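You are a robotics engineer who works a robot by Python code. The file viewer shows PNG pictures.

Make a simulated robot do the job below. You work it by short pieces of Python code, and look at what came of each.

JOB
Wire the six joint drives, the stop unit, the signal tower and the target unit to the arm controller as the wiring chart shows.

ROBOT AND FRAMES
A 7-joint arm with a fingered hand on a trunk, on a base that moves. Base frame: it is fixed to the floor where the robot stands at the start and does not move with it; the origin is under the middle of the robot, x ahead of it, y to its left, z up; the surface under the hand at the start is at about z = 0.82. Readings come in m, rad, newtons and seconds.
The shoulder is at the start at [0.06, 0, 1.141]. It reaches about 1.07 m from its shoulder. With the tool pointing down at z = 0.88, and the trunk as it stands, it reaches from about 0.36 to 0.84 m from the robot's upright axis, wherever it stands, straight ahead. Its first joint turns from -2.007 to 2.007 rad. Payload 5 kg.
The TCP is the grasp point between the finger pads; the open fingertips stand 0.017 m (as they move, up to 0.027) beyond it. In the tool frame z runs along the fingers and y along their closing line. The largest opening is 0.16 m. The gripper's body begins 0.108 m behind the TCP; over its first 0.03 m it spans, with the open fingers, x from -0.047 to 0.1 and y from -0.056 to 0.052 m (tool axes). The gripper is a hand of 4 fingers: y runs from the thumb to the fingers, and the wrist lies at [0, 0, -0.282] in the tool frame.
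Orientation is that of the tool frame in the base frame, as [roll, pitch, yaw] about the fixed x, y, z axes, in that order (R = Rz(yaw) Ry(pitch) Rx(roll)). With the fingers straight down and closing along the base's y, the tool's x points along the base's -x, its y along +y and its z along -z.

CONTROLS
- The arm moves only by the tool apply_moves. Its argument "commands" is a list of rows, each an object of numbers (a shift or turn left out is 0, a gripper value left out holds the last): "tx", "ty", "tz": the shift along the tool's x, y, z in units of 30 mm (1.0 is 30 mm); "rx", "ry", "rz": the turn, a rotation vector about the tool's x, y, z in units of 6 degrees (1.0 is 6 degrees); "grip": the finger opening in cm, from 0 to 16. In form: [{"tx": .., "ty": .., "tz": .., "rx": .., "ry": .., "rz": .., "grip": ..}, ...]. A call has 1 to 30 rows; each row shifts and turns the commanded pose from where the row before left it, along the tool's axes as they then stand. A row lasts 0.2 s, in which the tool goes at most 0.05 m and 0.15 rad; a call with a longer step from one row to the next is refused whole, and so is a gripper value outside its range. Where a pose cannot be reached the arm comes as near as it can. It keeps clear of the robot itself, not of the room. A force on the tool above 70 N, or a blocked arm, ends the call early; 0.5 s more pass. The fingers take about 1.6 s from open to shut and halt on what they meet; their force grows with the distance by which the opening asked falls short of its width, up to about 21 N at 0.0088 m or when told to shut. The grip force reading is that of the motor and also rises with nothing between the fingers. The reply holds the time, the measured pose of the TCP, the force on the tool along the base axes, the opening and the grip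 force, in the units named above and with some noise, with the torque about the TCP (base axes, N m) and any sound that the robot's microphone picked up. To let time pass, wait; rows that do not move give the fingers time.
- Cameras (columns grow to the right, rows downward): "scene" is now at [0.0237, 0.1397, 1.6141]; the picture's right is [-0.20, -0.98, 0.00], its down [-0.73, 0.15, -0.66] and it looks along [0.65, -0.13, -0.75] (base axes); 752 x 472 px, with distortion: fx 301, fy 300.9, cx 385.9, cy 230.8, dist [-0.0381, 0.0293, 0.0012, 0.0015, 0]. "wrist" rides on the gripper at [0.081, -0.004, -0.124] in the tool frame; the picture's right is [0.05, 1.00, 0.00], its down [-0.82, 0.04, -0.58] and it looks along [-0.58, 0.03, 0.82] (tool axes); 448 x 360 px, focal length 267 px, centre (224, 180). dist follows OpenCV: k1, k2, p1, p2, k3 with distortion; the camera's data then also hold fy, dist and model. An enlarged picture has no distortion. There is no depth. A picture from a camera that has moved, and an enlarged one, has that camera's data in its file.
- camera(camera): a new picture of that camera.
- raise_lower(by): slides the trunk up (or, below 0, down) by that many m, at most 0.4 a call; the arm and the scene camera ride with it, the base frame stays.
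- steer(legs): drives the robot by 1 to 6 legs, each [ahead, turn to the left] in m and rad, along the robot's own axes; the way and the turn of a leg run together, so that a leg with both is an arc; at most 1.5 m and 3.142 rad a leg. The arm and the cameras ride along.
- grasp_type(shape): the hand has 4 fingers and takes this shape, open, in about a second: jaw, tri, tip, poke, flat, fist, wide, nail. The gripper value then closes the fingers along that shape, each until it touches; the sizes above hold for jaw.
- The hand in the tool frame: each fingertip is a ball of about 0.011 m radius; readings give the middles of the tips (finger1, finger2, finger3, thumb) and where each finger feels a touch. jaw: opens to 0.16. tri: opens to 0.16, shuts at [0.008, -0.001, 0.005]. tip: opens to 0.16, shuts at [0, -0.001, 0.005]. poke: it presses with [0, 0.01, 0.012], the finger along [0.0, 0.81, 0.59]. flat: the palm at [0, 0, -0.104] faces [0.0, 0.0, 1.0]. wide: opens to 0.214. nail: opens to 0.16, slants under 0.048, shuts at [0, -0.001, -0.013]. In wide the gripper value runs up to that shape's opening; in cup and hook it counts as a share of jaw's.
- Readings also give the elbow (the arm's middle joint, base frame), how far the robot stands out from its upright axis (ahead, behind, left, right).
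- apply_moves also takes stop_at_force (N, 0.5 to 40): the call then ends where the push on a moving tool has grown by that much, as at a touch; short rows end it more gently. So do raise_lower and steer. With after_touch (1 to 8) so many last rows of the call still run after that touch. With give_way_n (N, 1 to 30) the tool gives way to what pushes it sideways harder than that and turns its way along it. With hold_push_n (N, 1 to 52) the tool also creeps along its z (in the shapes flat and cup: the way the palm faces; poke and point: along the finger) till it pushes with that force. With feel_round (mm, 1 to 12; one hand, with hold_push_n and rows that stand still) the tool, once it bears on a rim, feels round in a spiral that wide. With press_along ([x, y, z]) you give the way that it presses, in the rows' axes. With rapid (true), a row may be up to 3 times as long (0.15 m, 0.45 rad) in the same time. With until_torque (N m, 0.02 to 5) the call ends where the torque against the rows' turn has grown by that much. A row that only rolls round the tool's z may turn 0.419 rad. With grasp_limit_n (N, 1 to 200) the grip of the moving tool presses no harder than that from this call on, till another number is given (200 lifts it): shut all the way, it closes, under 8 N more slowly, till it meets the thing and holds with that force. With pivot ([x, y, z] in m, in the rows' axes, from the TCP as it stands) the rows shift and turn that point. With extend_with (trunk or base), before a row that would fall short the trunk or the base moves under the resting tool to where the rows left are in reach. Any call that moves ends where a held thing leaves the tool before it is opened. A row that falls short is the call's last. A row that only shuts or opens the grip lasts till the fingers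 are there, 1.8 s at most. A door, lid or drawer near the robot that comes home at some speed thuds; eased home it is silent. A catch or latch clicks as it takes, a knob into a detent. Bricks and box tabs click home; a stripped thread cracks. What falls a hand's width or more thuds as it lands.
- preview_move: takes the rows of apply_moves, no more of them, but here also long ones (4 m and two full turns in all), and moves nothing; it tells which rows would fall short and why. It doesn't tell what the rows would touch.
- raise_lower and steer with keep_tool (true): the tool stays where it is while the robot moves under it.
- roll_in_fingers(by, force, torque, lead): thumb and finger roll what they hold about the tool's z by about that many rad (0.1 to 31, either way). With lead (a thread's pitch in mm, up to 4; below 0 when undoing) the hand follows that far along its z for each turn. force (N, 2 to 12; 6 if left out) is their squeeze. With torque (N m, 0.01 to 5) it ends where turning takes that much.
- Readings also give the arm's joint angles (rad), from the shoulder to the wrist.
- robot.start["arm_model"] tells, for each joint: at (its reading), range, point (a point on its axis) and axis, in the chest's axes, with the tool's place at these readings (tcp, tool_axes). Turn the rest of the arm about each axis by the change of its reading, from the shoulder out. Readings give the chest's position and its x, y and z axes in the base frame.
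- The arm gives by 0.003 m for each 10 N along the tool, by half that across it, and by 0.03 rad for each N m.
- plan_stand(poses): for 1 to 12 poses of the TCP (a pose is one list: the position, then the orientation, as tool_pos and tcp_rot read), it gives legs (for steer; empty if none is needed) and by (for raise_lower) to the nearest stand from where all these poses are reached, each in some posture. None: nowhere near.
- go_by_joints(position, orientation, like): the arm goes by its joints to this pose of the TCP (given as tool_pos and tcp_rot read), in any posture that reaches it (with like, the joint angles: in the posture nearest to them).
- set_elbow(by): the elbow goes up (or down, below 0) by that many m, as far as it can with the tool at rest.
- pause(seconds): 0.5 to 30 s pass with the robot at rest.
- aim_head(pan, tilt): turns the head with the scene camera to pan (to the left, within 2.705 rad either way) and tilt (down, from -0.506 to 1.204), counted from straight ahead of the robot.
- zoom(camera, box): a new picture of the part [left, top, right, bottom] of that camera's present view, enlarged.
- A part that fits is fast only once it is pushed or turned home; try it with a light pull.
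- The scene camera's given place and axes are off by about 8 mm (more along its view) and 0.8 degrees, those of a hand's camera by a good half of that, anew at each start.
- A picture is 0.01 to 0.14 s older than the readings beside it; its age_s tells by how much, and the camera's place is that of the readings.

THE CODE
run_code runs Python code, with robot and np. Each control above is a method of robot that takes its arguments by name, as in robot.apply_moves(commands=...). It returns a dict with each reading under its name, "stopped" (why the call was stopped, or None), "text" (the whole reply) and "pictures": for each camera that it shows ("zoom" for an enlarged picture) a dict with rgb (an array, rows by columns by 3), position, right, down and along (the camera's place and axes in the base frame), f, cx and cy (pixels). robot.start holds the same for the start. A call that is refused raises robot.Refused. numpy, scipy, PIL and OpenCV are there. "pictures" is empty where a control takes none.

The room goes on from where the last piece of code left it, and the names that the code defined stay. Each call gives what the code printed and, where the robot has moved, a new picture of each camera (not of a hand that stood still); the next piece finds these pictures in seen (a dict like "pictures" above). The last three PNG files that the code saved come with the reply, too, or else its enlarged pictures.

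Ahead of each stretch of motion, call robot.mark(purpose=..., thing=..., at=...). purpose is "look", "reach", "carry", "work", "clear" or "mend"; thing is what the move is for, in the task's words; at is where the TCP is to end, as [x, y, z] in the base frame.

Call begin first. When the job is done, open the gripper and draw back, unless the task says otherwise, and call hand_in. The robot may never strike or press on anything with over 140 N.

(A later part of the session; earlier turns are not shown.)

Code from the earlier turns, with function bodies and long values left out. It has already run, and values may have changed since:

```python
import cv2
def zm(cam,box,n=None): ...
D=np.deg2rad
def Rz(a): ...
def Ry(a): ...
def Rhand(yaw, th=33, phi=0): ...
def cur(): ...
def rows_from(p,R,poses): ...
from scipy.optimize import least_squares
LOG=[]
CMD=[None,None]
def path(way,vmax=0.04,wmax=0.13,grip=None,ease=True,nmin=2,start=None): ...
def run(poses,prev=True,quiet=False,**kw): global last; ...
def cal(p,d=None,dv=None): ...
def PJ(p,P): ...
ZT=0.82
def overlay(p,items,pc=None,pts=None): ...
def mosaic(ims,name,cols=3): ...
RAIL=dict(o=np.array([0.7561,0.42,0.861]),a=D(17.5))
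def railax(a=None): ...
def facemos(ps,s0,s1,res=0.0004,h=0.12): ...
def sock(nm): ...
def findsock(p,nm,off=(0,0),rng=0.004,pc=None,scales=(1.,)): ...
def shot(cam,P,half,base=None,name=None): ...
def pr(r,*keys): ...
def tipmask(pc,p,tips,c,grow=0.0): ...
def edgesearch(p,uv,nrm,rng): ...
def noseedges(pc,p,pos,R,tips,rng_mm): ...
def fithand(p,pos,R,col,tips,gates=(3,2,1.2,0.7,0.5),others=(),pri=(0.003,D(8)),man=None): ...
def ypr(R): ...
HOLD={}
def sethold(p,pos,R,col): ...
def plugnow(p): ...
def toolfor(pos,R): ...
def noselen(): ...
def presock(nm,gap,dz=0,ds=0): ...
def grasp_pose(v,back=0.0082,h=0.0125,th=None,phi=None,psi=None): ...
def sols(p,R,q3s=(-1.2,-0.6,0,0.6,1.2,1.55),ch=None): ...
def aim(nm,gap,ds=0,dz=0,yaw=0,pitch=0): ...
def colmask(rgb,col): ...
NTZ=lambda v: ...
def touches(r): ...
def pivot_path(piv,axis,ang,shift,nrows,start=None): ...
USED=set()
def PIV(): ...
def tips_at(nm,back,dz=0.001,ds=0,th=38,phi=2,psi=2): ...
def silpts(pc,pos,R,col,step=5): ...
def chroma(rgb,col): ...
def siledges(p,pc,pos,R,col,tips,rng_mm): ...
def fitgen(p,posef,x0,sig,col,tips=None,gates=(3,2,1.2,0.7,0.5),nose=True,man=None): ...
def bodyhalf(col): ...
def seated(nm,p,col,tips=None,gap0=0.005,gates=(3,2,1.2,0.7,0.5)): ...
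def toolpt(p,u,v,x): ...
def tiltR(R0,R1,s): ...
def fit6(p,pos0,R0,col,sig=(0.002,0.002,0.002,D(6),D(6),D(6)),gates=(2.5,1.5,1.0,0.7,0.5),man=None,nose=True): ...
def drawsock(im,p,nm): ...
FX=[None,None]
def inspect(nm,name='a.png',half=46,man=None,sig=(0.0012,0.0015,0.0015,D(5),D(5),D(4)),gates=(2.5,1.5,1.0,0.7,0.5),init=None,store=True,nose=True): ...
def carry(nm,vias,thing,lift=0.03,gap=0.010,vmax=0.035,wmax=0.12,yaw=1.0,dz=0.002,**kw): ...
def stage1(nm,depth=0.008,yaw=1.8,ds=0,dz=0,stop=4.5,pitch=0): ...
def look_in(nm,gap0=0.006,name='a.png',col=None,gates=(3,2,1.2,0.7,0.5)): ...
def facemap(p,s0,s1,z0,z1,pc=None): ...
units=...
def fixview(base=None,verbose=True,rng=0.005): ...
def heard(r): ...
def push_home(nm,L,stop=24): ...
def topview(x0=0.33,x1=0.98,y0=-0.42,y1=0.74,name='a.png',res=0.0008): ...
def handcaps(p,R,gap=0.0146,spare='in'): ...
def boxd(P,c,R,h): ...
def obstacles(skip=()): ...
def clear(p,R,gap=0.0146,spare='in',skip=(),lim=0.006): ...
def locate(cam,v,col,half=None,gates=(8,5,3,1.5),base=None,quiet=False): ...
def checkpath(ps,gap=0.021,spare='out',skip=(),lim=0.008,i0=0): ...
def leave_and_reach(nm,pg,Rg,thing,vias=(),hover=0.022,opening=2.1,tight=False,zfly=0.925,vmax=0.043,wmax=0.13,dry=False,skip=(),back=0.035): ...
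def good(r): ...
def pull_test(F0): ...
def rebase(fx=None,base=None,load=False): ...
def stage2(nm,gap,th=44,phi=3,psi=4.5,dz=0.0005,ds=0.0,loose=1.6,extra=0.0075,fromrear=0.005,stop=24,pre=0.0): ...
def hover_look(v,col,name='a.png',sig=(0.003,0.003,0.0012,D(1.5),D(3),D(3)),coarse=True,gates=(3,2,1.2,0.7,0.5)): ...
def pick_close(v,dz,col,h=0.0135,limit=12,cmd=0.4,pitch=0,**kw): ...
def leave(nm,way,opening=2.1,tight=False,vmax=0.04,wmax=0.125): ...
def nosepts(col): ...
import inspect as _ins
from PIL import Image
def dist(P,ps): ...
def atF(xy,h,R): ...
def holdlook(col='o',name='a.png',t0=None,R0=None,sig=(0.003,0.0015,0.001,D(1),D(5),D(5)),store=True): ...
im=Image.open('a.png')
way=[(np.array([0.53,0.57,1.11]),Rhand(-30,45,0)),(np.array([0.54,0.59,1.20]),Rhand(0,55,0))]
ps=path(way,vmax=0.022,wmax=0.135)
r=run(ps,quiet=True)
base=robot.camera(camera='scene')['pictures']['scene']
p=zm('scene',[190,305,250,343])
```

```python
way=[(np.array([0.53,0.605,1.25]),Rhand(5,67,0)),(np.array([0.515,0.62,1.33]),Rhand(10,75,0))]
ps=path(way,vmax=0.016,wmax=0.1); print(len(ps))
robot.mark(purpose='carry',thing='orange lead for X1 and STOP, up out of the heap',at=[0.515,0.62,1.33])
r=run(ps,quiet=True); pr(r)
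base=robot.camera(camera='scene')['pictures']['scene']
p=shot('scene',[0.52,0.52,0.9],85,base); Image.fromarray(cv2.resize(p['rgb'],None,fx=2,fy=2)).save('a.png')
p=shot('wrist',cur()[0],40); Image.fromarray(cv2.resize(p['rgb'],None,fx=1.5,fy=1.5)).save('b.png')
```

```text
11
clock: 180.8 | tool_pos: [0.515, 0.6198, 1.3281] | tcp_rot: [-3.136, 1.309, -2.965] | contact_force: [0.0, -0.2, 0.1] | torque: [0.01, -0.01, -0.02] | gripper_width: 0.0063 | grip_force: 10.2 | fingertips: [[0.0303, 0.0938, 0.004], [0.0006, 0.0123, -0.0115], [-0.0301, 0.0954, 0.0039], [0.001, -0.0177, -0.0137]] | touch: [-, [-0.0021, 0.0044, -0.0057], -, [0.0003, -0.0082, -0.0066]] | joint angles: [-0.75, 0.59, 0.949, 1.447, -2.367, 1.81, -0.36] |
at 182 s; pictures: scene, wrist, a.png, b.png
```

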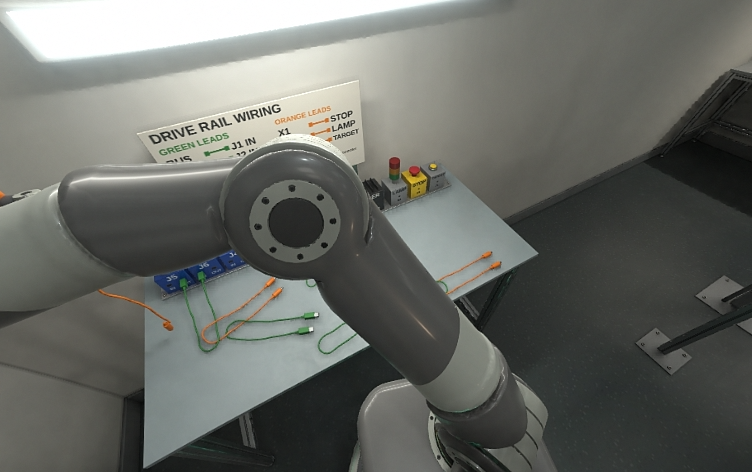

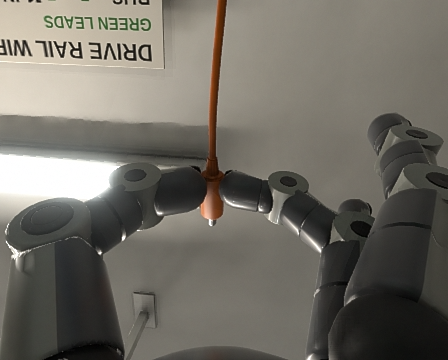

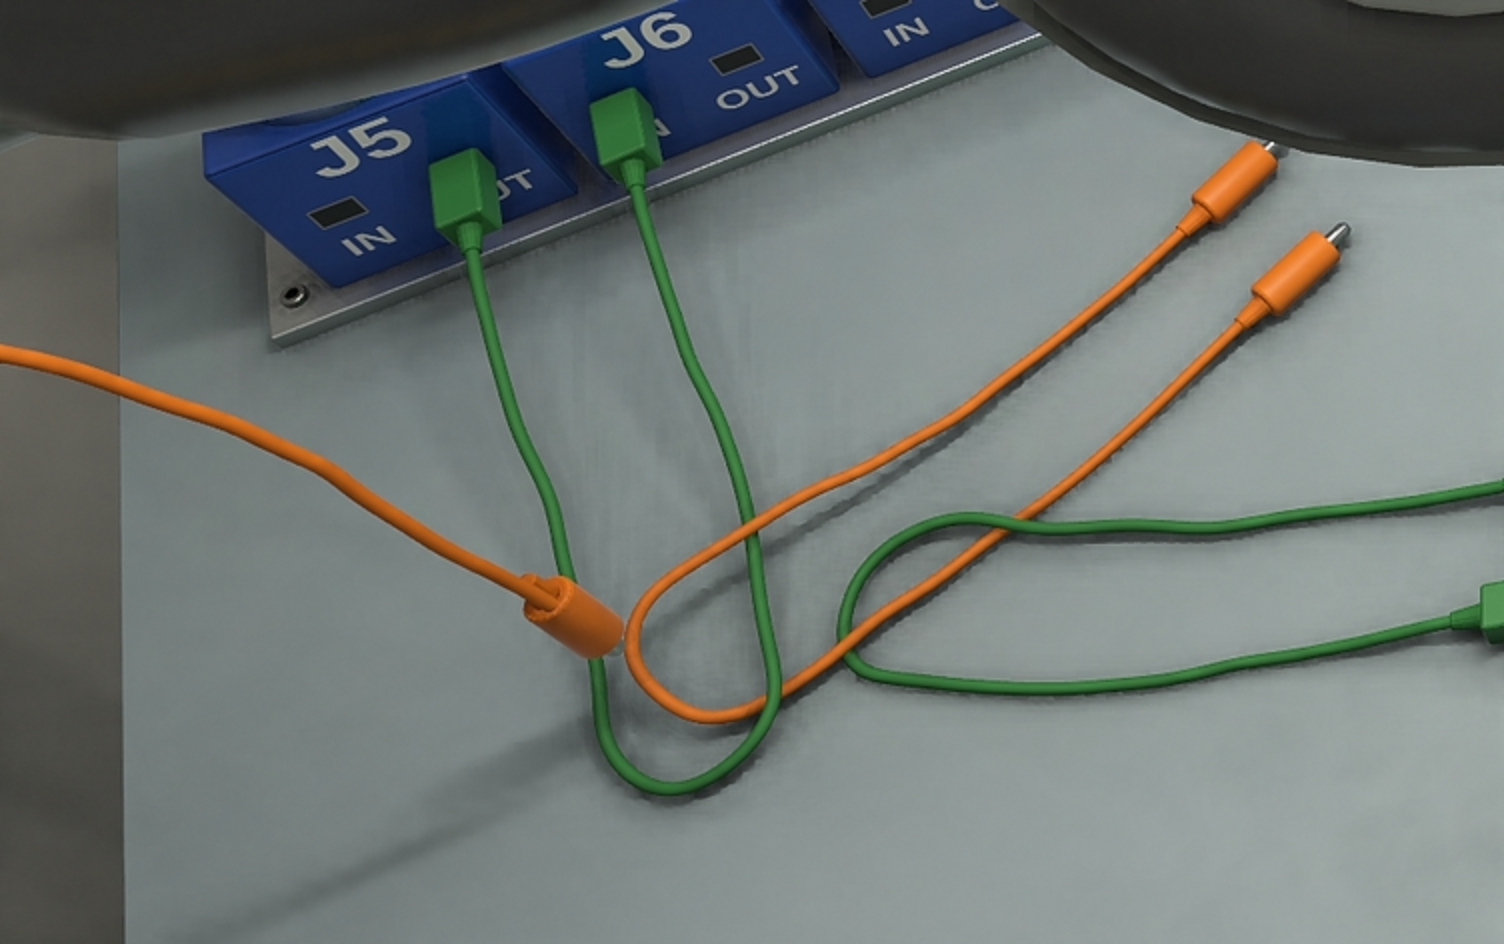

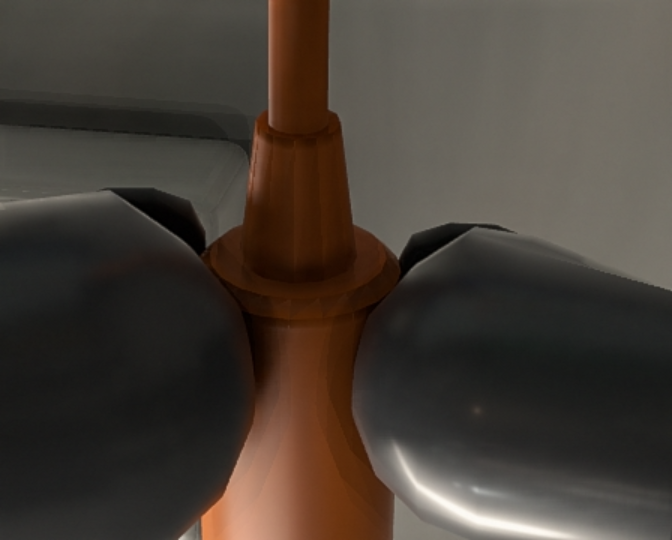

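```python
def spath(way,vmax=0.04,wmax=0.13,up=2,down=2,start=None,grip=None):
    p0,R0=start or CMD; dense=[(p0,R0)]+path(way,vmax=vmax/12,wmax=wmax/12,ease=False,start=(p0,R0))
    S=(len(dense)-1)/12.; n=int(np.ceil(S+(up+down)/2.)); w=np.ones(n)
    for i in range(up): w[i]=min(w[i],(i+1)/(up+1))
    for i in range(down): w[n-1-i]=min(w[n-1-i],(i+1)/(down+1))
    out=[]
    for s in np.cumsum(w)/w.sum():
        x=min(s*(len(dense)-1),len(dense)-1-1e-9); i=int(x); f=x-i; g=None
        if grip is not None: g=grip[0]+(grip[1]-grip[0])*np.clip((s-grip[2])/(grip[3]-grip[2]),0,1)
        out.append((dense[i][0]*(1-f)+dense[i+1][0]*f,tiltR(dense[i][1],dense[i+1][1],f),g))
    return out
ONL=0.023
def aimo(nm,gap,yaw=0,pitch=0,phi=20,ds=0,dz=0):
    n,t=railax(); a=(Rz(RAIL['a']+D(yaw))@Ry(-D(pitch)))[:,0]; ax=HOLD['R'][:,0]
    s=least_squares(lambda x:Rhand(x[0],x[1],phi)@ax-a,[17.,0.]); R=Rhand(s.x[0],s.x[1],phi)
    tip=sock(nm)-n*gap+t*ds+[0,0,dz]; return tip-R@(HOLD['t']+ax*ONL),R
def preview(ps,start=None):
    p0,R0=start or CMD; k=int(np.ceil(len(ps)/29)); c=ps[k-1::k]+[ps[-1]]
    return robot.preview_move(commands=rows_from(p0,R0,c[:30]))['text']
pX,RX=aimo('X1',0.022,yaw=9,pitch=3,phi=18,dz=0.003); print(pX,ypr(RX))
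A=spath([(np.array([0.555,0.45,1.365]),Rhand(8,72,0)),(np.array([0.655,0.02,1.365]),Rhand(0,68,0)),(np.array([0.712,-0.22,1.335]),Rhand(-5,65,0)),(np.array([0.72,-0.25,1.29]),Rhand(-5,63,0))],vmax=0.044,up=6,down=6)
B=spath([(np.array([0.733,-0.185,1.25]),Rhand(0,58,0)),(np.array([0.75,-0.07,1.14]),Rhand(10,42,4)),(np.array([0.765,0.04,1.0]),Rhand(20,18,12)),(pX-railax()[0]*0.015+[0,0,0.03],RX),(pX,RX)],vmax=0.036,wmax=0.11,up=3,down=3,start=A[-1][:2])
tx=preview(A+B); print(len(A),len(B),tx)
if tx.startswith('every row'):
    robot.mark(purpose='carry',thing='orange lead to X1',at=[float(x) for x in pX])
    r=run(A,quiet=True,prev=False); pr(r)
    if touches(r)[1] and touches(r)[3] and not r['stopped']:
        r=run(B,quiet=True,prev=False); pr(r)
    p=shot('wrist',cur()[0],50); Image.fromarray(cv2.resize(p['rgb'],None,fx=1.5,fy=1.5)).save('b.png')
    base=topview(0.45,0.98,-0.42,0.35,res=0.0006)
```

```text
[0.7876 0.0996 0.8656] [-152.6214    5.7197  162.    ]
28 20 every row is in reach
fingertips at the last pose, as now bent (base frame): [[0.724, 0.166, 0.893], [0.788, 0.106, 0.88], [0.776, 0.195, 0.887], [0.8, 0.081, 0.873]]
clock: 190.6 | tool_pos: [0.7224, -0.2498, 1.2902] | tcp_rot: [-3.14, 1.105, 3.053] | contact_force: [0.2, 0.5, -0.1] | torque: [0.01, -0.02, -0.02] | gripper_width: 0.0053 | grip_force: 9.4 | fingertips: [[0.0303, 0.0938, 0.004], [0.0006, 0.0123, -0.0115], [-0.0301, 0.0954, 0.0039], [-0.0007, -0.0169, -0.014]] | touch: [-, [-0.0004, 0.0052, -0.0036], -, [0.0005, -0.0079, -0.0046]] | joint angles: [1.578, 1.452, 2.201, 2.009, -2.19, 1.37, -1.325] | 
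clock: 195.2 | tool_pos: [0.7912, 0.099, 0.8645] | tcp_rot: [2.826, -0.094, -2.667] | contact_force: [-0.3, 0.5, -0.3] | torque: [0.01, -0.01, 0.01] | gripper_width: 0.0053 | grip_force: 9.5 | fingertips: [[0.0303, 0.0938, 0.004], [0.0006, 0.0123, -0.0115], [-0.0301, 0.0954, 0.0039], [-0.0007, -0.0169, -0.014]] | touch: [-, [-0.0015, 0.0054, -0.0038], -, [-0.0015, -0.0073, -0.0052]] | joint angles: [0.478, 1.496, 1.417, 1.056, -1.705, 1.871, -2.082] |
at 195 s; pictures: scene, wrist, b.png, a.png
```

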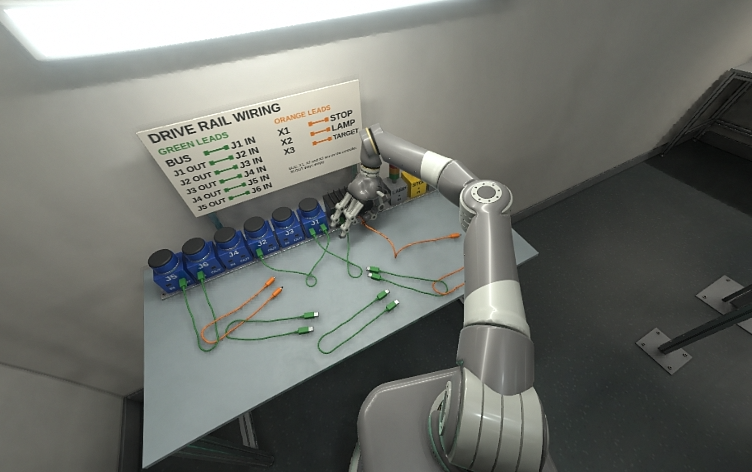

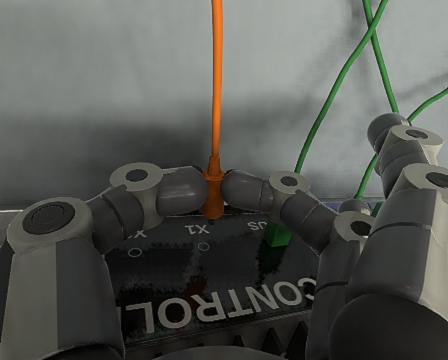

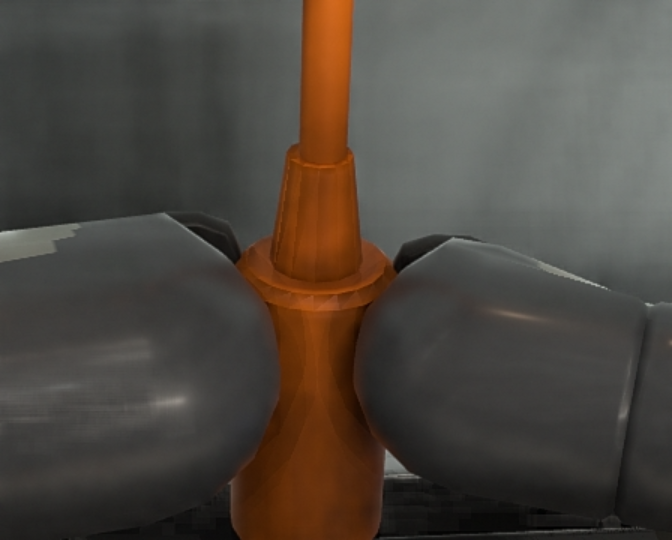

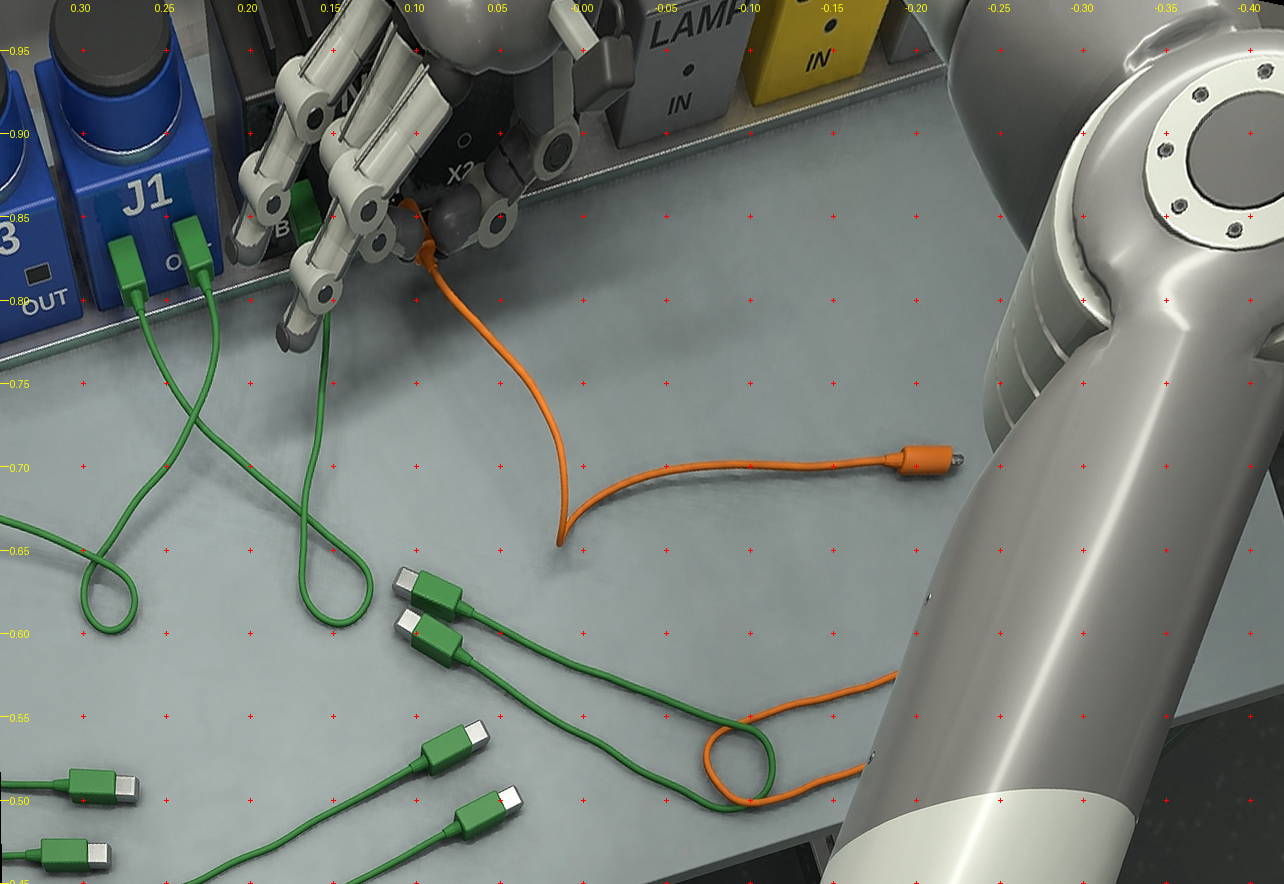

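```python
HOLD['t']=HOLD['t']+np.array([0.001,0,0.003])
pH,pos,R=inspect('X1',half=52,sig=(0.002,0.0015,0.002,D(1),D(7),D(4)),gates=(3,2,1.2,0.7,0.5))
print(HOLD['t']*1000,HOLD['R'][:,0])
Image.fromarray(np.clip(cv2.resize(pH['rgb'],None,fx=3,fy=3,interpolation=cv2.INTER_CUBIC).astype(float)**0.7*5.6,0,255).astype('u1')).save('b.png')
```

```text
fix: 15 labels 0 sockets ntz [-1.28 -3.57  1.5 ] deg [ 0.01 -0.02  0.09] rms [0.03 0.03] sock res []
fit6 shift [1.5 0.7 1.4] [-0.   0.3 -2. ] sd [0.7 0.1 1.4] [1.  3.2 0.5] rms 0.09
ypr [ 7.   2.4 18.2] tip-sock n,t,z [-19.69  -1.87   2.9 ]
tips in plug frame [array([-41.6,  95.1,  -3.6]), array([-9.5, 13.9,  8.1]), array([ 18.2,  97. , -12.2]), array([ -7.7, -15.3,  10.6])] f3 to face -36.99
[-9.9154 -1.5817 -4.761 ] [-0.9895 -0.0054 -0.1443]
at 195 s; pictures: a.png, b.png
```

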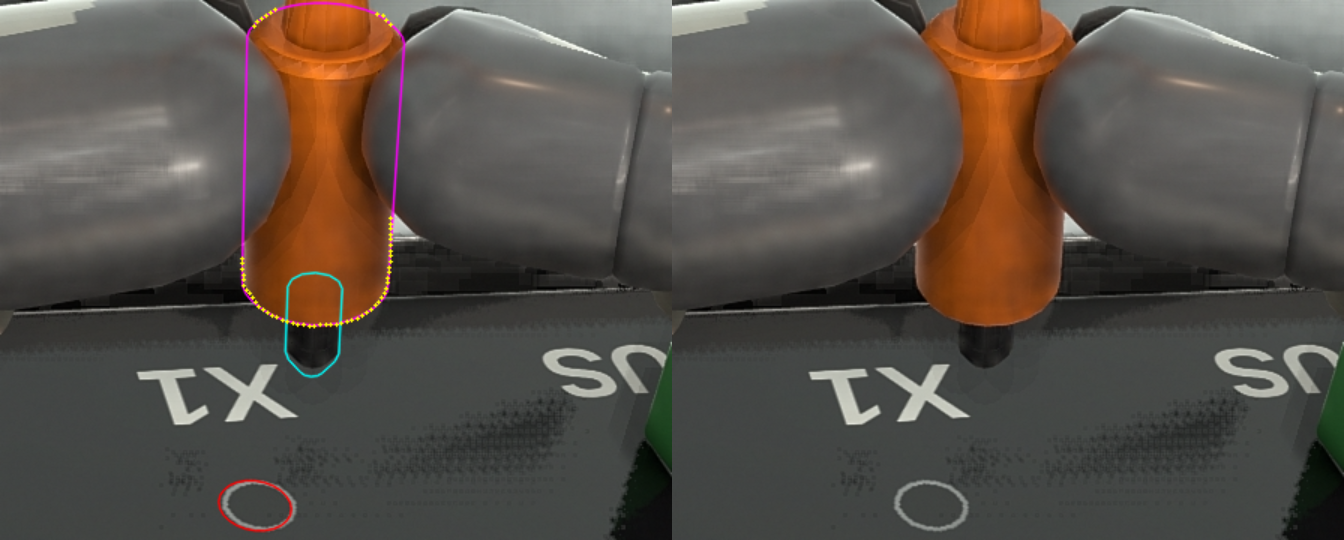

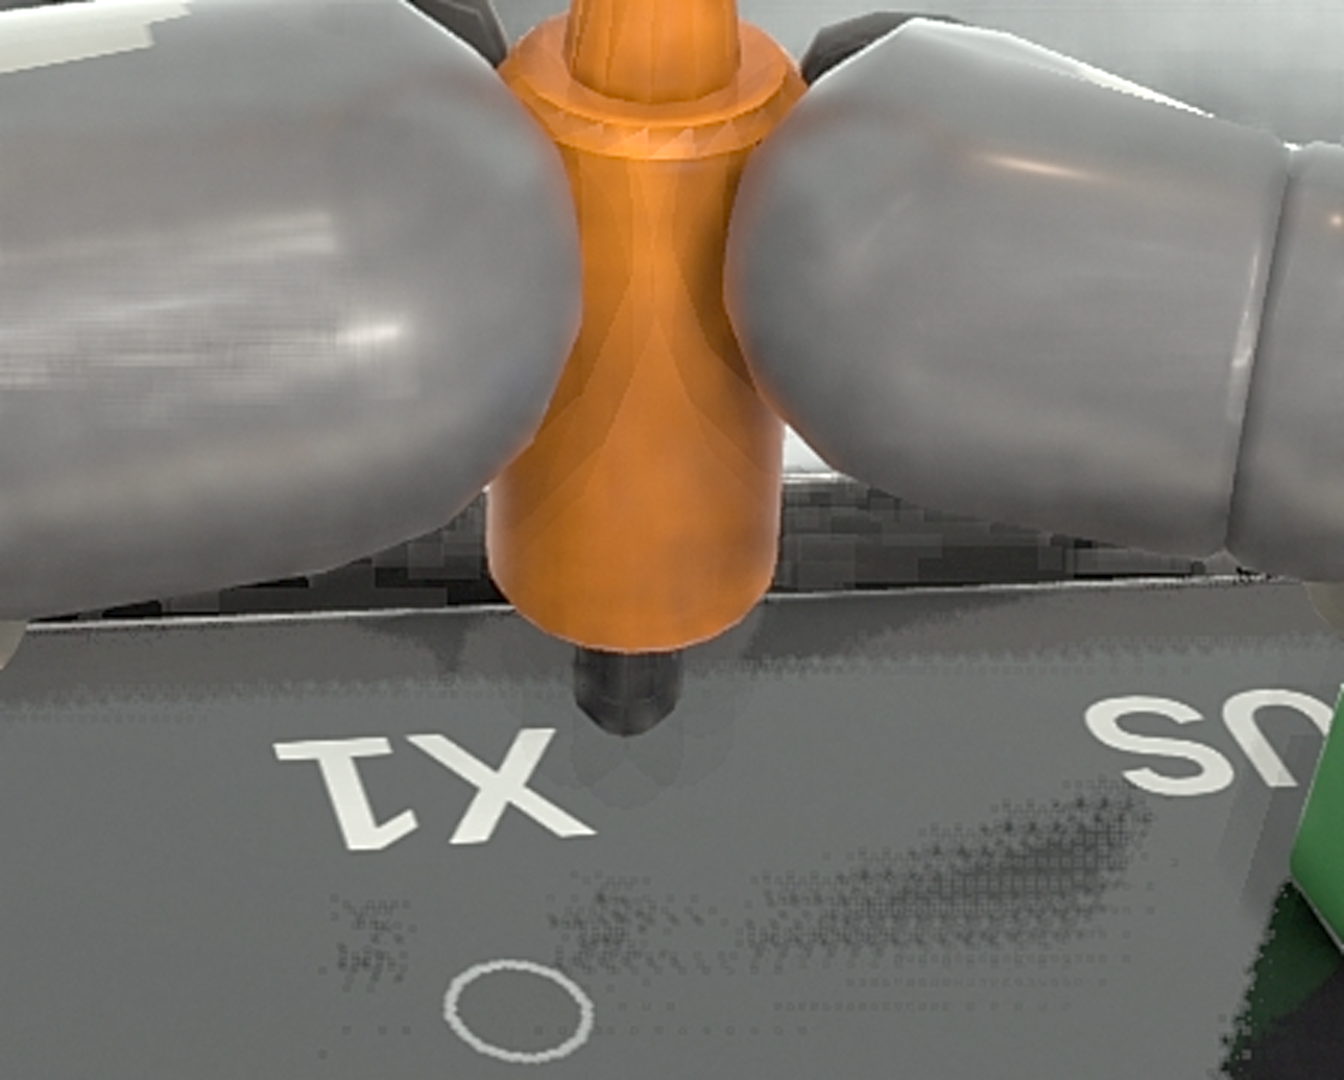

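```python
ONL=0.0225
def scenefix(nms,base=None):
    base=base or robot.camera(camera='scene')['pictures']['scene']; d=[]
    for nm in nms:
        p=shot('scene',sock(nm),40,base); q,P,mx,im=findsock(p,nm,rng=0.007); print(nm,NTZ(P-sock(nm)),round(mx,2))
        if mx>0.6: d.append(P-sock(nm))
    return base,np.mean(d,0)
bS,dS=scenefix(['X2','LAMP','STOP'])
p=shot('scene',pos,24,bS)
im=overlay(p,[(pos+dS,R,'o')])
mosaic([cv2.resize(im,None,fx=1.2,fy=1.2),cv2.resize(p['rgb'],None,fx=1.2,fy=1.2)],'a.png',1)
facemos([cal(zm('scene',[u,v,u+125,v+78])) for u in (280,340,390) for v in (150,190)],0.15,0.76)
```

```text
X2 [-0.   0.2  0.4] 0.81
LAMP [-0.   0.2  0.6] 0.92
STOP [-0.   0.2  0.6] 0.96
at 195 s; pictures: a.png
```

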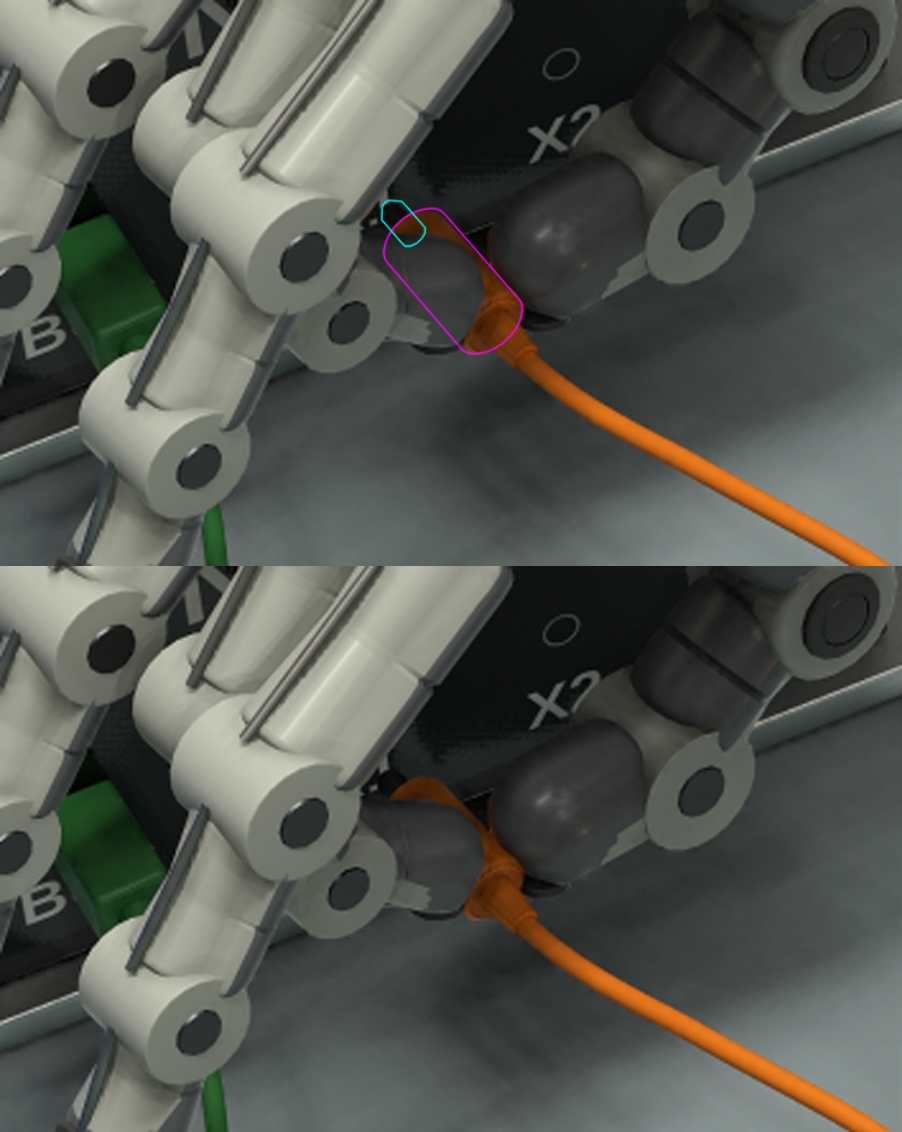

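```python
print(units)
n,t=railax()
bw=robot.camera(camera='wrist')['pictures']['wrist']; pw=cal(FX[0](bw))
im=cv2.resize(np.clip(bw['rgb'].astype(float)**0.7*5.6,0,255).astype('u1'),None,fx=3,fy=3)
for z in (0.03,0.04,0.05,0.06,0.07):
    P=np.array([RAIL['o']+t*s+[0,0,z] for s in np.linspace(0.25,0.46,8)]); cv2.polylines(im,[(PJ(pw,P)*3).astype('i4')],False,(255,0,0),1,cv2.LINE_AA)
Image.fromarray(im[540:]).save('b.png')
ps_=[cal(zm('scene',[u,v,u+125,v+78])) for u in (270,340) for v in (150,195)]
ims=[]
for p in ps_:
    im=p['rgb'].copy()
    for z in (0.0,0.02,0.04,0.06,0.08):
        P=np.array([RAIL['o']+t*s+[0,0,z] for s in np.linspace(0.05,0.75,30)]); cv2.polylines(im,[(PJ(p,P)).astype('i4')],False,(255,0,0),1,cv2.LINE_AA)
    ims.append(im)
mosaic([ims[0],ims[2],ims[1],ims[3]],'a.png',2)
```

```text
[(np.float64(-0.2789736536371344), np.float64(-0.20805675401476897)), (np.float64(-0.19137199977156055), np.float64(-0.12051078907563743)), (np.float64(-0.10366007207280675), np.float64(-0.03285407923948833)), (-0.016, np.float64(0.054839281667808826)), (np.float64(0.07162880560876758), np.float64(0.1424728267065356)), (np.float64(0.1592924695235161), np.float64(0.23003321500314095)), (0.258, 0.444), (np.float64(0.4813820388403064), np.float64(0.5433820388403064)), (np.float64(0.5659524995654597), np.float64(0.6279524995654597)), (np.float64(0.6507108372952735), np.float64(0.7127108372952735))]
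at 195 s; pictures: b.png, a.png
```

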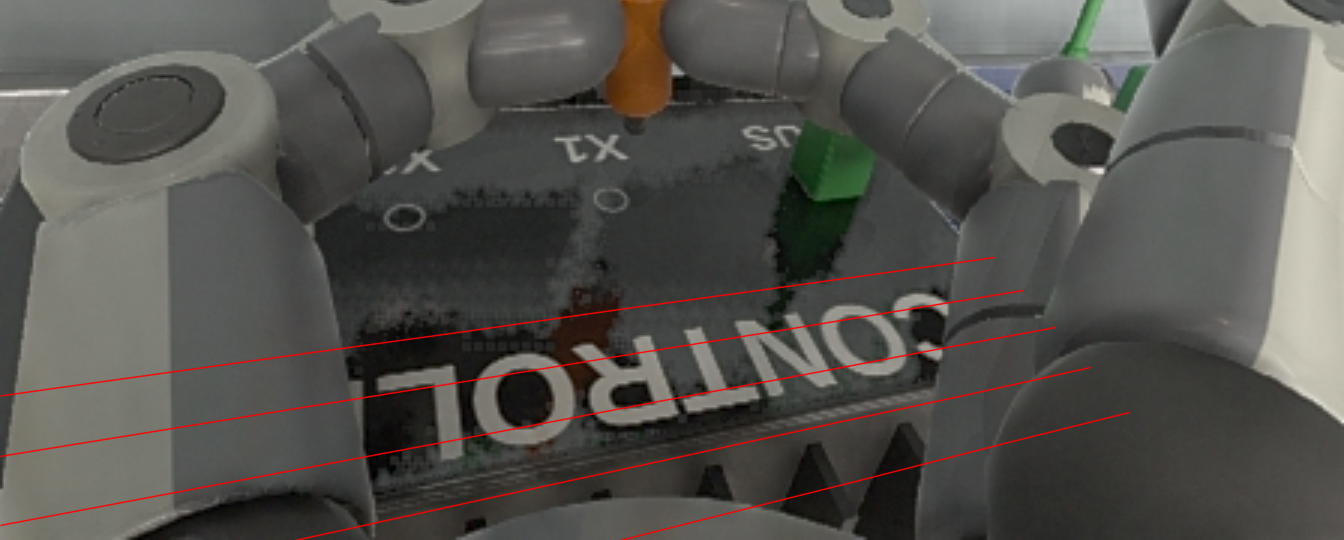

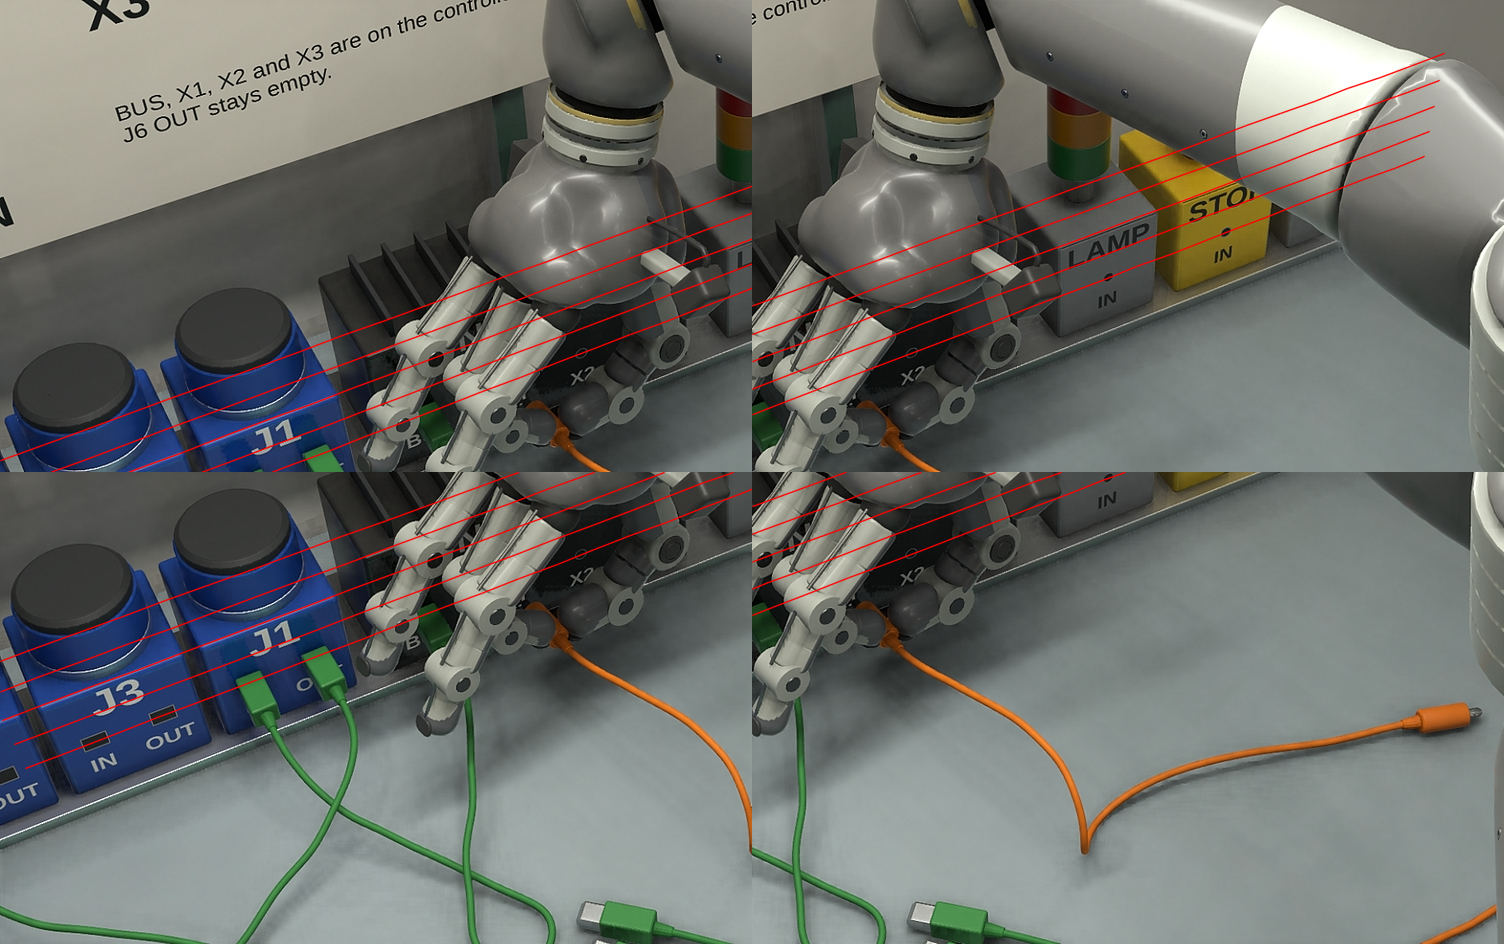

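```python
print('f3 hub',toolpt(bw,1078/3,(540+143)/3,-0.0195),'f2 DIP',toolpt(bw,288.5,180.5,0.0105),'th DIP',toolpt(bw,135,175,0.013),'th PIP',toolpt(bw,146/3,(540+107)/3,0.015))
def nailcaps(p,R,w=0.0,spare='in'):
    F=[((0,.0135+w,-.012),.010),((0,.038+w,-.019),.011),((0,.061+w*.5,-.052),.012),((0,.03,-.1),.014)]
    T=[((0,-.018-w,-.014),.0125),((0,-.042-w,-.0205),.013),((0,-.065-w*.5,-.054),.015),((0,-.035,-.1),.017)]
    ch={'finger':F,'thumb':T,'cam':[((.085,0,-.122),.02),((.06,0,-.14),.02)],'palm':[((.015,0,-.145),.045),((-.005,0,-.145),.045)]}
    for nm,x in(('f1',.03),('f3',-.03)):
        ch[nm]=[((x,.095,.004),.010),((x,.092,-.02),.011),((x,.075,-.056),.012),((x,.03,-.1),.014)] if spare=='in' else [((x,.125,-.015),.010),((x,.115,-.038),.011),((x,.085,-.066),.012),((x,.03,-.1),.014)]
    out={}
    for nm,c in ch.items():
        P=[];Rr=[]
        for (a,ra),(b,rb) in zip(c[:-1],c[1:]):
            for s in np.linspace(0,1,9): P.append(np.array(a)*(1-s)+np.array(b)*s); Rr.append(ra*(1-s)+rb*s)
        if nm not in('cam','palm'):
            for a,ra in c[1:3]:
                for an in np.linspace(0,2*np.pi,12,endpoint=False):
                    for sx in(-1,1): P.append(np.array(a)+[sx*(ra-0.0015),(ra-0.001)*np.cos(an),(ra-0.001)*np.sin(an)]); Rr.append(0.001)
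        out[nm]=(np.array(P)@R.T+p,np.array(Rr))
    return out
def obst2(skip=()):
    n,t=railax(); Rr=Rz(RAIL['a']); O={}
    def bx(nm,a,b,n0,n1,top): O[nm]=(RAIL['o']+t*(a+b)/2+n*(n0+n1)/2+[0,0,(top-0.046)/2],Rr,np.array([(n1-n0)/2,(b-a)/2,(top+0.046)/2]))
    for i,(a,b) in enumerate(units):
        bx('unit%d'%i,a-0.001,b+0.001,0,0.07,0.058 if i==6 else 0.040)
        if i<6: bx('motor%d'%i,a+0.005,b-0.005,0.005,0.065,0.085)
    bx('fins',0.262,0.44,0.006,0.07,0.072); bx('tower',0.494,0.531,0.012,0.05,0.13); bx('stopbutton',0.577,0.617,0.01,0.05,0.075); bx('tbutton',0.667,0.697,0.015,0.05,0.06)
    bx('plate',-0.30,0.74,-0.012,0.07,-0.040)
    O['bench']=(np.array([0.7,0.2,ZT-0.05]),Rr,np.array([1,1,0.05]))
    for nm in USED:
        if nm not in skip: O[nm]=(sock(nm)-n*0.0137,Rr,np.array([0.0137,0.0073,0.007])); O[nm+'tail']=(sock(nm)-n*0.04,Rr,np.array([0.014,0.003,0.003]))
    return O
def clearN(p,R,w=0.0,spare='in',skip=(),lim=0.005,caps=None):
    H=caps or nailcaps(p,R,w,spare); o=[]
    for on,(c,Rr,h) in obst2(skip).items():
        for hn,(P,r_) in H.items():
            d=(boxd(P,c,Rr,h)-r_).min()
            if d<lim: o.append((hn,on,round(float(d)*1000,1)))
    return o
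for phi in (12,18,25,32):
    for yaw,pitch in ((6,4),(8,4),(8,7),(10,6),(10,9),(6,9)):
        p_,R_=aimo('X1',-0.0065,yaw,pitch,phi); print(phi,yaw,pitch,clearN(p_,R_,lim=0.004))
```

```text
f3 hub [-19.5     83.982  -19.5504] f2 DIP [ 10.5     36.9846 -17.5504] th DIP [ 13.     -39.9443 -21.3947] th PIP [ 15.     -63.7934 -53.6832]
12 6 4 [('f3', 'unit5', 2.1), ('thumb', 'unit6', -3.4), ('f3', 'unit6', -10.5), ('thumb', 'fins', 2.0), ('f3', 'fins', -8.6)]
12 8 4 [('thumb', 'unit6', -6.4), ('f3', 'unit6', -8.4), ('thumb', 'fins', -0.4), ('f3', 'fins', -7.3)]
12 8 7 [('thumb', 'unit6', -4.5), ('f3', 'unit6', -5.9), ('thumb', 'fins', 1.5), ('f3', 'fins', -3.9)]
12 10 6 [('thumb', 'unit6', -8.2), ('f3', 'unit6', -4.6), ('thumb', 'fins', -2.2), ('f3', 'fins', -3.6)]
12 10 9 [('thumb', 'unit6', -6.5), ('f3', 'unit6', -2.9), ('thumb', 'fins', -0.5), ('f3', 'fins', 0.0)]
12 6 9 [('f3', 'unit5', 2.7), ('thumb', 'unit6', -0.5), ('f3', 'unit6', -6.2), ('f3', 'fins', -2.9)]
18 6 4 [('f3', 'unit5', 3.6), ('thumb', 'unit6', -4.8), ('f3', 'unit6', -9.2), ('thumb', 'fins', 0.3), ('f3', 'fins', -7.4)]
18 8 4 [('thumb', 'unit6', -7.6), ('f3', 'unit6', -6.9), ('thumb', 'fins', -2.0), ('f3', 'fins', -5.9)]
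18 8 7 [('thumb', 'unit6', -6.1), ('f3', 'unit6', -3.9), ('thumb', 'fins', -0.1), ('f3', 'fins', -2.6)]
18 10 6 [('thumb', 'unit6', -9.7), ('f3', 'unit6', -2.6), ('thumb', 'fins', -3.7), ('f3', 'fins', -2.4)]
18 10 9 [('thumb', 'unit6', -8.5), ('f3', 'unit6', -0.3), ('thumb', 'fins', -2.5), ('f3', 'fins', 1.1)]
18 6 9 [('thumb', 'unit6', -2.2), ('f3', 'unit6', -4.2), ('thumb', 'fins', 3.8), ('f3', 'fins', -1.6)]
25 6 4 [('thumb', 'unit6', -6.7), ('f3', 'unit6', -7.1), ('thumb', 'fins', -1.6), ('f3', 'fins', -6.3)]
25 8 4 [('thumb', 'unit6', -9.3), ('f3', 'unit6', -4.9), ('thumb', 'fins', -4.2), ('f3', 'fins', -4.7)]
25 8 7 [('thumb', 'unit6', -7.9), ('f3', 'unit6', -1.9), ('thumb', 'fins', -1.9), ('f3', 'fins', -1.8)]
25 10 6 [('thumb', 'unit6', -11.4), ('f3', 'unit6', -0.7), ('thumb', 'fins', -5.4), ('f3', 'fins', -1.9)]
25 10 9 [('thumb', 'unit6', -10.6), ('f3', 'unit6', 2.3), ('thumb', 'fins', -4.6), ('f3', 'fins', 1.8)]
25 6 9 [('thumb', 'unit6', -4.1), ('f3', 'unit6', -2.2), ('thumb', 'fins', 1.9), ('f3', 'fins', -1.0)]
32 6 4 [('thumb', 'unit6', -8.6), ('f3', 'unit6', -4.9), ('thumb', 'fins', -3.1), ('palm', 'fins', 1.9), ('f3', 'fins', -3.9)]
32 8 4 [('thumb', 'unit6', -11.4), ('f3', 'unit6', -3.1), ('thumb', 'fins', -6.0), ('palm', 'fins', 1.5), ('f3', 'fins', -3.2)]
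32 8 7 [('thumb', 'unit6', -9.5), ('f3', 'unit6', -0.3), ('thumb', 'fins', -3.5), ('palm', 'fins', 1.3), ('f3', 'fins', -1.3)]
32 10 6 [('thumb', 'unit6', -12.8), ('f3', 'unit6', 1.0), ('thumb', 'fins', -6.8), ('palm', 'fins', 0.9), ('f3', 'fins', -1.5)]
32 10 9 [('thumb', 'unit6', -12.6), ('f3', 'unit6', 3.8), ('thumb', 'fins', -6.6), ('palm', 'fins', 0.6), ('f3', 'fins', 1.8)]
32 6 9 [('thumb', 'unit6', -6.1), ('f3', 'unit6', -0.7), ('thumb', 'fins', -0.1), ('palm', 'fins', 2.2), ('f3', 'fins', -0.6)]
at 195 s; pictures: none, as the robot has not moved
```

```python
src=_ins.getsource(nailcaps).replace('((x,.092,-.02),.011),((x,.075,-.056),.012)','((x,.084,-.0196),.011),((x,.067,-.055),.012)')
import linecache
def defsrc(src,name):
    fn='<%s>'%name; linecache.cache[fn]=(len(src),None,src.splitlines(True),fn); exec(compile(src,fn,'exec'),globals())
defsrc(src,'nailcaps')
res=[]
for phi in (6,12,18,25):
    for yaw in (0,2,4,6,8):
        for pitch in (8,10,12,14,16,18,20):
            p_,R_=aimo('X1',-0.0062,yaw,pitch,phi); c=clearN(p_,R_,lim=0.003); m=min([x[2] for x in c]+[3])
            if m>0.3: res.append((np.hypot(yaw,pitch),phi,yaw,pitch,c)); break
for x in sorted(res)[:10]: print(x)
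for r in LOG[-24:-8]: print(r['clock'],r.get('shape'),r['gripper_width'],r['grip_force'],r['fingertips'][0],r['fingertips'][2])
```

```text
(np.float64(20.09975124224178), 25, 2, 20, [('thumb', 'unit6', 2.8), ('f3', 'unit6', 1.1)])
(np.float64(20.396078054371138), 18, 4, 20, [('f3', 'unit6', 0.7)])
(np.float64(20.8806130178211), 12, 6, 20, [('f3', 'unit6', 0.8)])
(np.float64(20.8806130178211), 18, 6, 20, [('thumb', 'unit6', 0.6)])
(np.float64(21.540659228538015), 6, 8, 20, [('f3', 'unit6', 0.9)])
(np.float64(21.540659228538015), 12, 8, 20, [('thumb', 'unit6', 0.9)])
126.0 tip 0.0198 0.1 [0.0302, 0.1239, -0.016] [-0.0291, 0.1237, -0.0148]
128.3 tip 0.0113 12.1 [0.0305, 0.1128, -0.0057] [-0.0301, 0.1133, -0.0052]
130.2 tip 0.0105 5.6 [0.0304, 0.0954, 0.0038] [-0.0299, 0.0956, 0.0038]
132.1 tip 0.0113 11.8 [0.0304, 0.0954, 0.0038] [-0.0299, 0.0956, 0.0038]
135.3 tip 0.0126 20.8 [0.0299, 0.1231, -0.0139] [-0.0302, 0.1199, -0.0111]
136.7 tip 0.0123 21.1 [0.0294, 0.0955, 0.004] [-0.0294, 0.1012, 0.0018]
137.6 tip 0.0121 21.1 [0.03, 0.0949, 0.0051] [-0.0298, 0.0996, 0.0024]
140.5 tip 0.0221 0.1 [0.0299, 0.125, -0.0153] [-0.0298, 0.1243, -0.0137]
143.6 nail 0.041 0.0 [0.0299, 0.125, -0.0153] [-0.0298, 0.1243, -0.0137]
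147.6 tip 0.017 8.4 [0.0291, 0.1222, -0.0124] [-0.03, 0.1232, -0.0135]
150.0 tip 0.0002 4.9 [0.0298, 0.1252, -0.015] [-0.0297, 0.125, -0.0151]
151.5 tip 0.0002 15.1 [0.0301, 0.117, -0.008] [-0.03, 0.1172, -0.0079]
156.7 tip 0.1274 0.0 [0.0311, 0.124, -0.0147] [-0.0302, 0.1245, -0.0153]
160.5 nail 0.0521 0.1 [0.0306, 0.1216, -0.0125] [-0.0298, 0.1244, -0.015]
162.6 nail 0.0517 0.1 [0.0306, 0.1216, -0.0125] [-0.0298, 0.1244, -0.015]
165.0 nail 0.0517 0.0 [0.0306, 0.1216, -0.0125] [-0.0298, 0.1244, -0.015]
at 195 s; pictures: none, as the robot has not moved
```

```python
def tipcaps(p,R,gap=0.0139,spare='in'):
    yf=gap/2+0.0085; yt=-gap/2-0.011
    F=[((0,yf,.006),.010),((0,yf+.0173,-.013),.011),((0,yf+.032,-.049),.012),((0,.03,-.1),.014)]
    T=[((0,yt,.004),.0125),((0,yt-.0105,-.0175),.013),((0,yt-.037,-.048),.015),((0,-.035,-.1),.017)]
    H=nailcaps(p,R,0,spare)
    for nm,c in (('finger',F),('thumb',T)):
        P=[];Rr=[]
        for (a,ra),(b,rb) in zip(c[:-1],c[1:]):
            for s in np.linspace(0,1,9): P.append(np.array(a)*(1-s)+np.array(b)*s); Rr.append(ra*(1-s)+rb*s)
        for a,ra in c[1:3]:
            for an in np.linspace(0,2*np.pi,12,endpoint=False):
                for sx in(-1,1): P.append(np.array(a)+[sx*(ra-0.0015),(ra-0.001)*np.cos(an),(ra-0.001)*np.sin(an)]); Rr.append(0.001)
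        H[nm]=(np.array(P)@R.T+p,np.array(Rr))
    return H
def maxdepth(nm,mode,th,psi,phi,b=0.0035):
    R=Rhand(np.degrees(RAIL['a'])+psi,th,phi); c=np.array([0,-0.001,0.011 if mode=='tip' else -0.006])
    for d in np.arange(0.009,-0.008,-0.0005):
        p=sock(nm)-n*(0.027+0.009-b-d)-R@c
        cl=clearN(p,R,lim=0.0005,caps=tipcaps(p,R) if mode=='tip' else nailcaps(p,R))
        if not cl: return round(d*1000,1)
    return -9
U0=set(USED)
for nm,extra in (('X1',[]),('STOP',['X1']),('X2',['X1','STOP'])):
    USED|=set(extra)
    for mode,phi in (('tip',8),('nail',15)):
        print(nm,mode,{th:[maxdepth(nm,mode,th,psi,phi) for psi in (5,8,11)] for th in (5,12,20,28)})
    USED.clear(); USED.update(U0)
```

```text
X1 tip {5: [np.float64(1.0), np.float64(5.0), np.float64(7.5)], 12: [np.float64(5.5), np.float64(9.0), np.float64(9.0)], 20: [np.float64(9.0), np.float64(9.0), np.float64(9.0)], 28: [np.float64(9.0), np.float64(9.0), np.float64(9.0)]}
X1 nail {5: [np.float64(-0.5), np.float64(2.5), np.float64(3.0)], 12: [np.float64(4.0), np.float64(8.0), np.float64(6.0)], 20: [np.float64(9.0), np.float64(9.0), np.float64(8.5)], 28: [np.float64(9.0), np.float64(9.0), np.float64(8.0)]}
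STOP tip {5: [np.float64(1.0), np.float64(5.0), np.float64(8.0)], 12: [np.float64(5.0), np.float64(9.0), np.float64(9.0)], 20: [np.float64(9.0), np.float64(9.0), np.float64(9.0)], 28: [np.float64(9.0), np.float64(9.0), np.float64(9.0)]}
STOP nail {5: [np.float64(-0.0), np.float64(4.0), np.float64(3.0)], 12: [np.float64(4.0), np.float64(8.0), np.float64(6.0)], 20: [np.float64(7.0), np.float64(9.0), np.float64(9.0)], 28: [np.float64(9.0), np.float64(9.0), np.float64(9.0)]}
X2 tip {5: [np.float64(1.0), np.float64(5.0), np.float64(8.0)], 12: [np.float64(5.0), np.float64(9.0), np.float64(9.0)], 20: [np.float64(9.0), np.float64(9.0), np.float64(9.0)], 28: [np.float64(9.0), np.float64(9.0), np.float64(9.0)]}
X2 nail {5: [np.float64(-0.5), np.float64(2.5), np.float64(5.5)], 12: [np.float64(4.0), np.float64(8.0), np.float64(9.0)], 20: [np.float64(7.0), np.float64(9.0), np.float64(8.5)], 28: [np.float64(9.0), np.float64(9.0), np.float64(8.0)]}
at 195 s; pictures: none, as the robot has not moved
```

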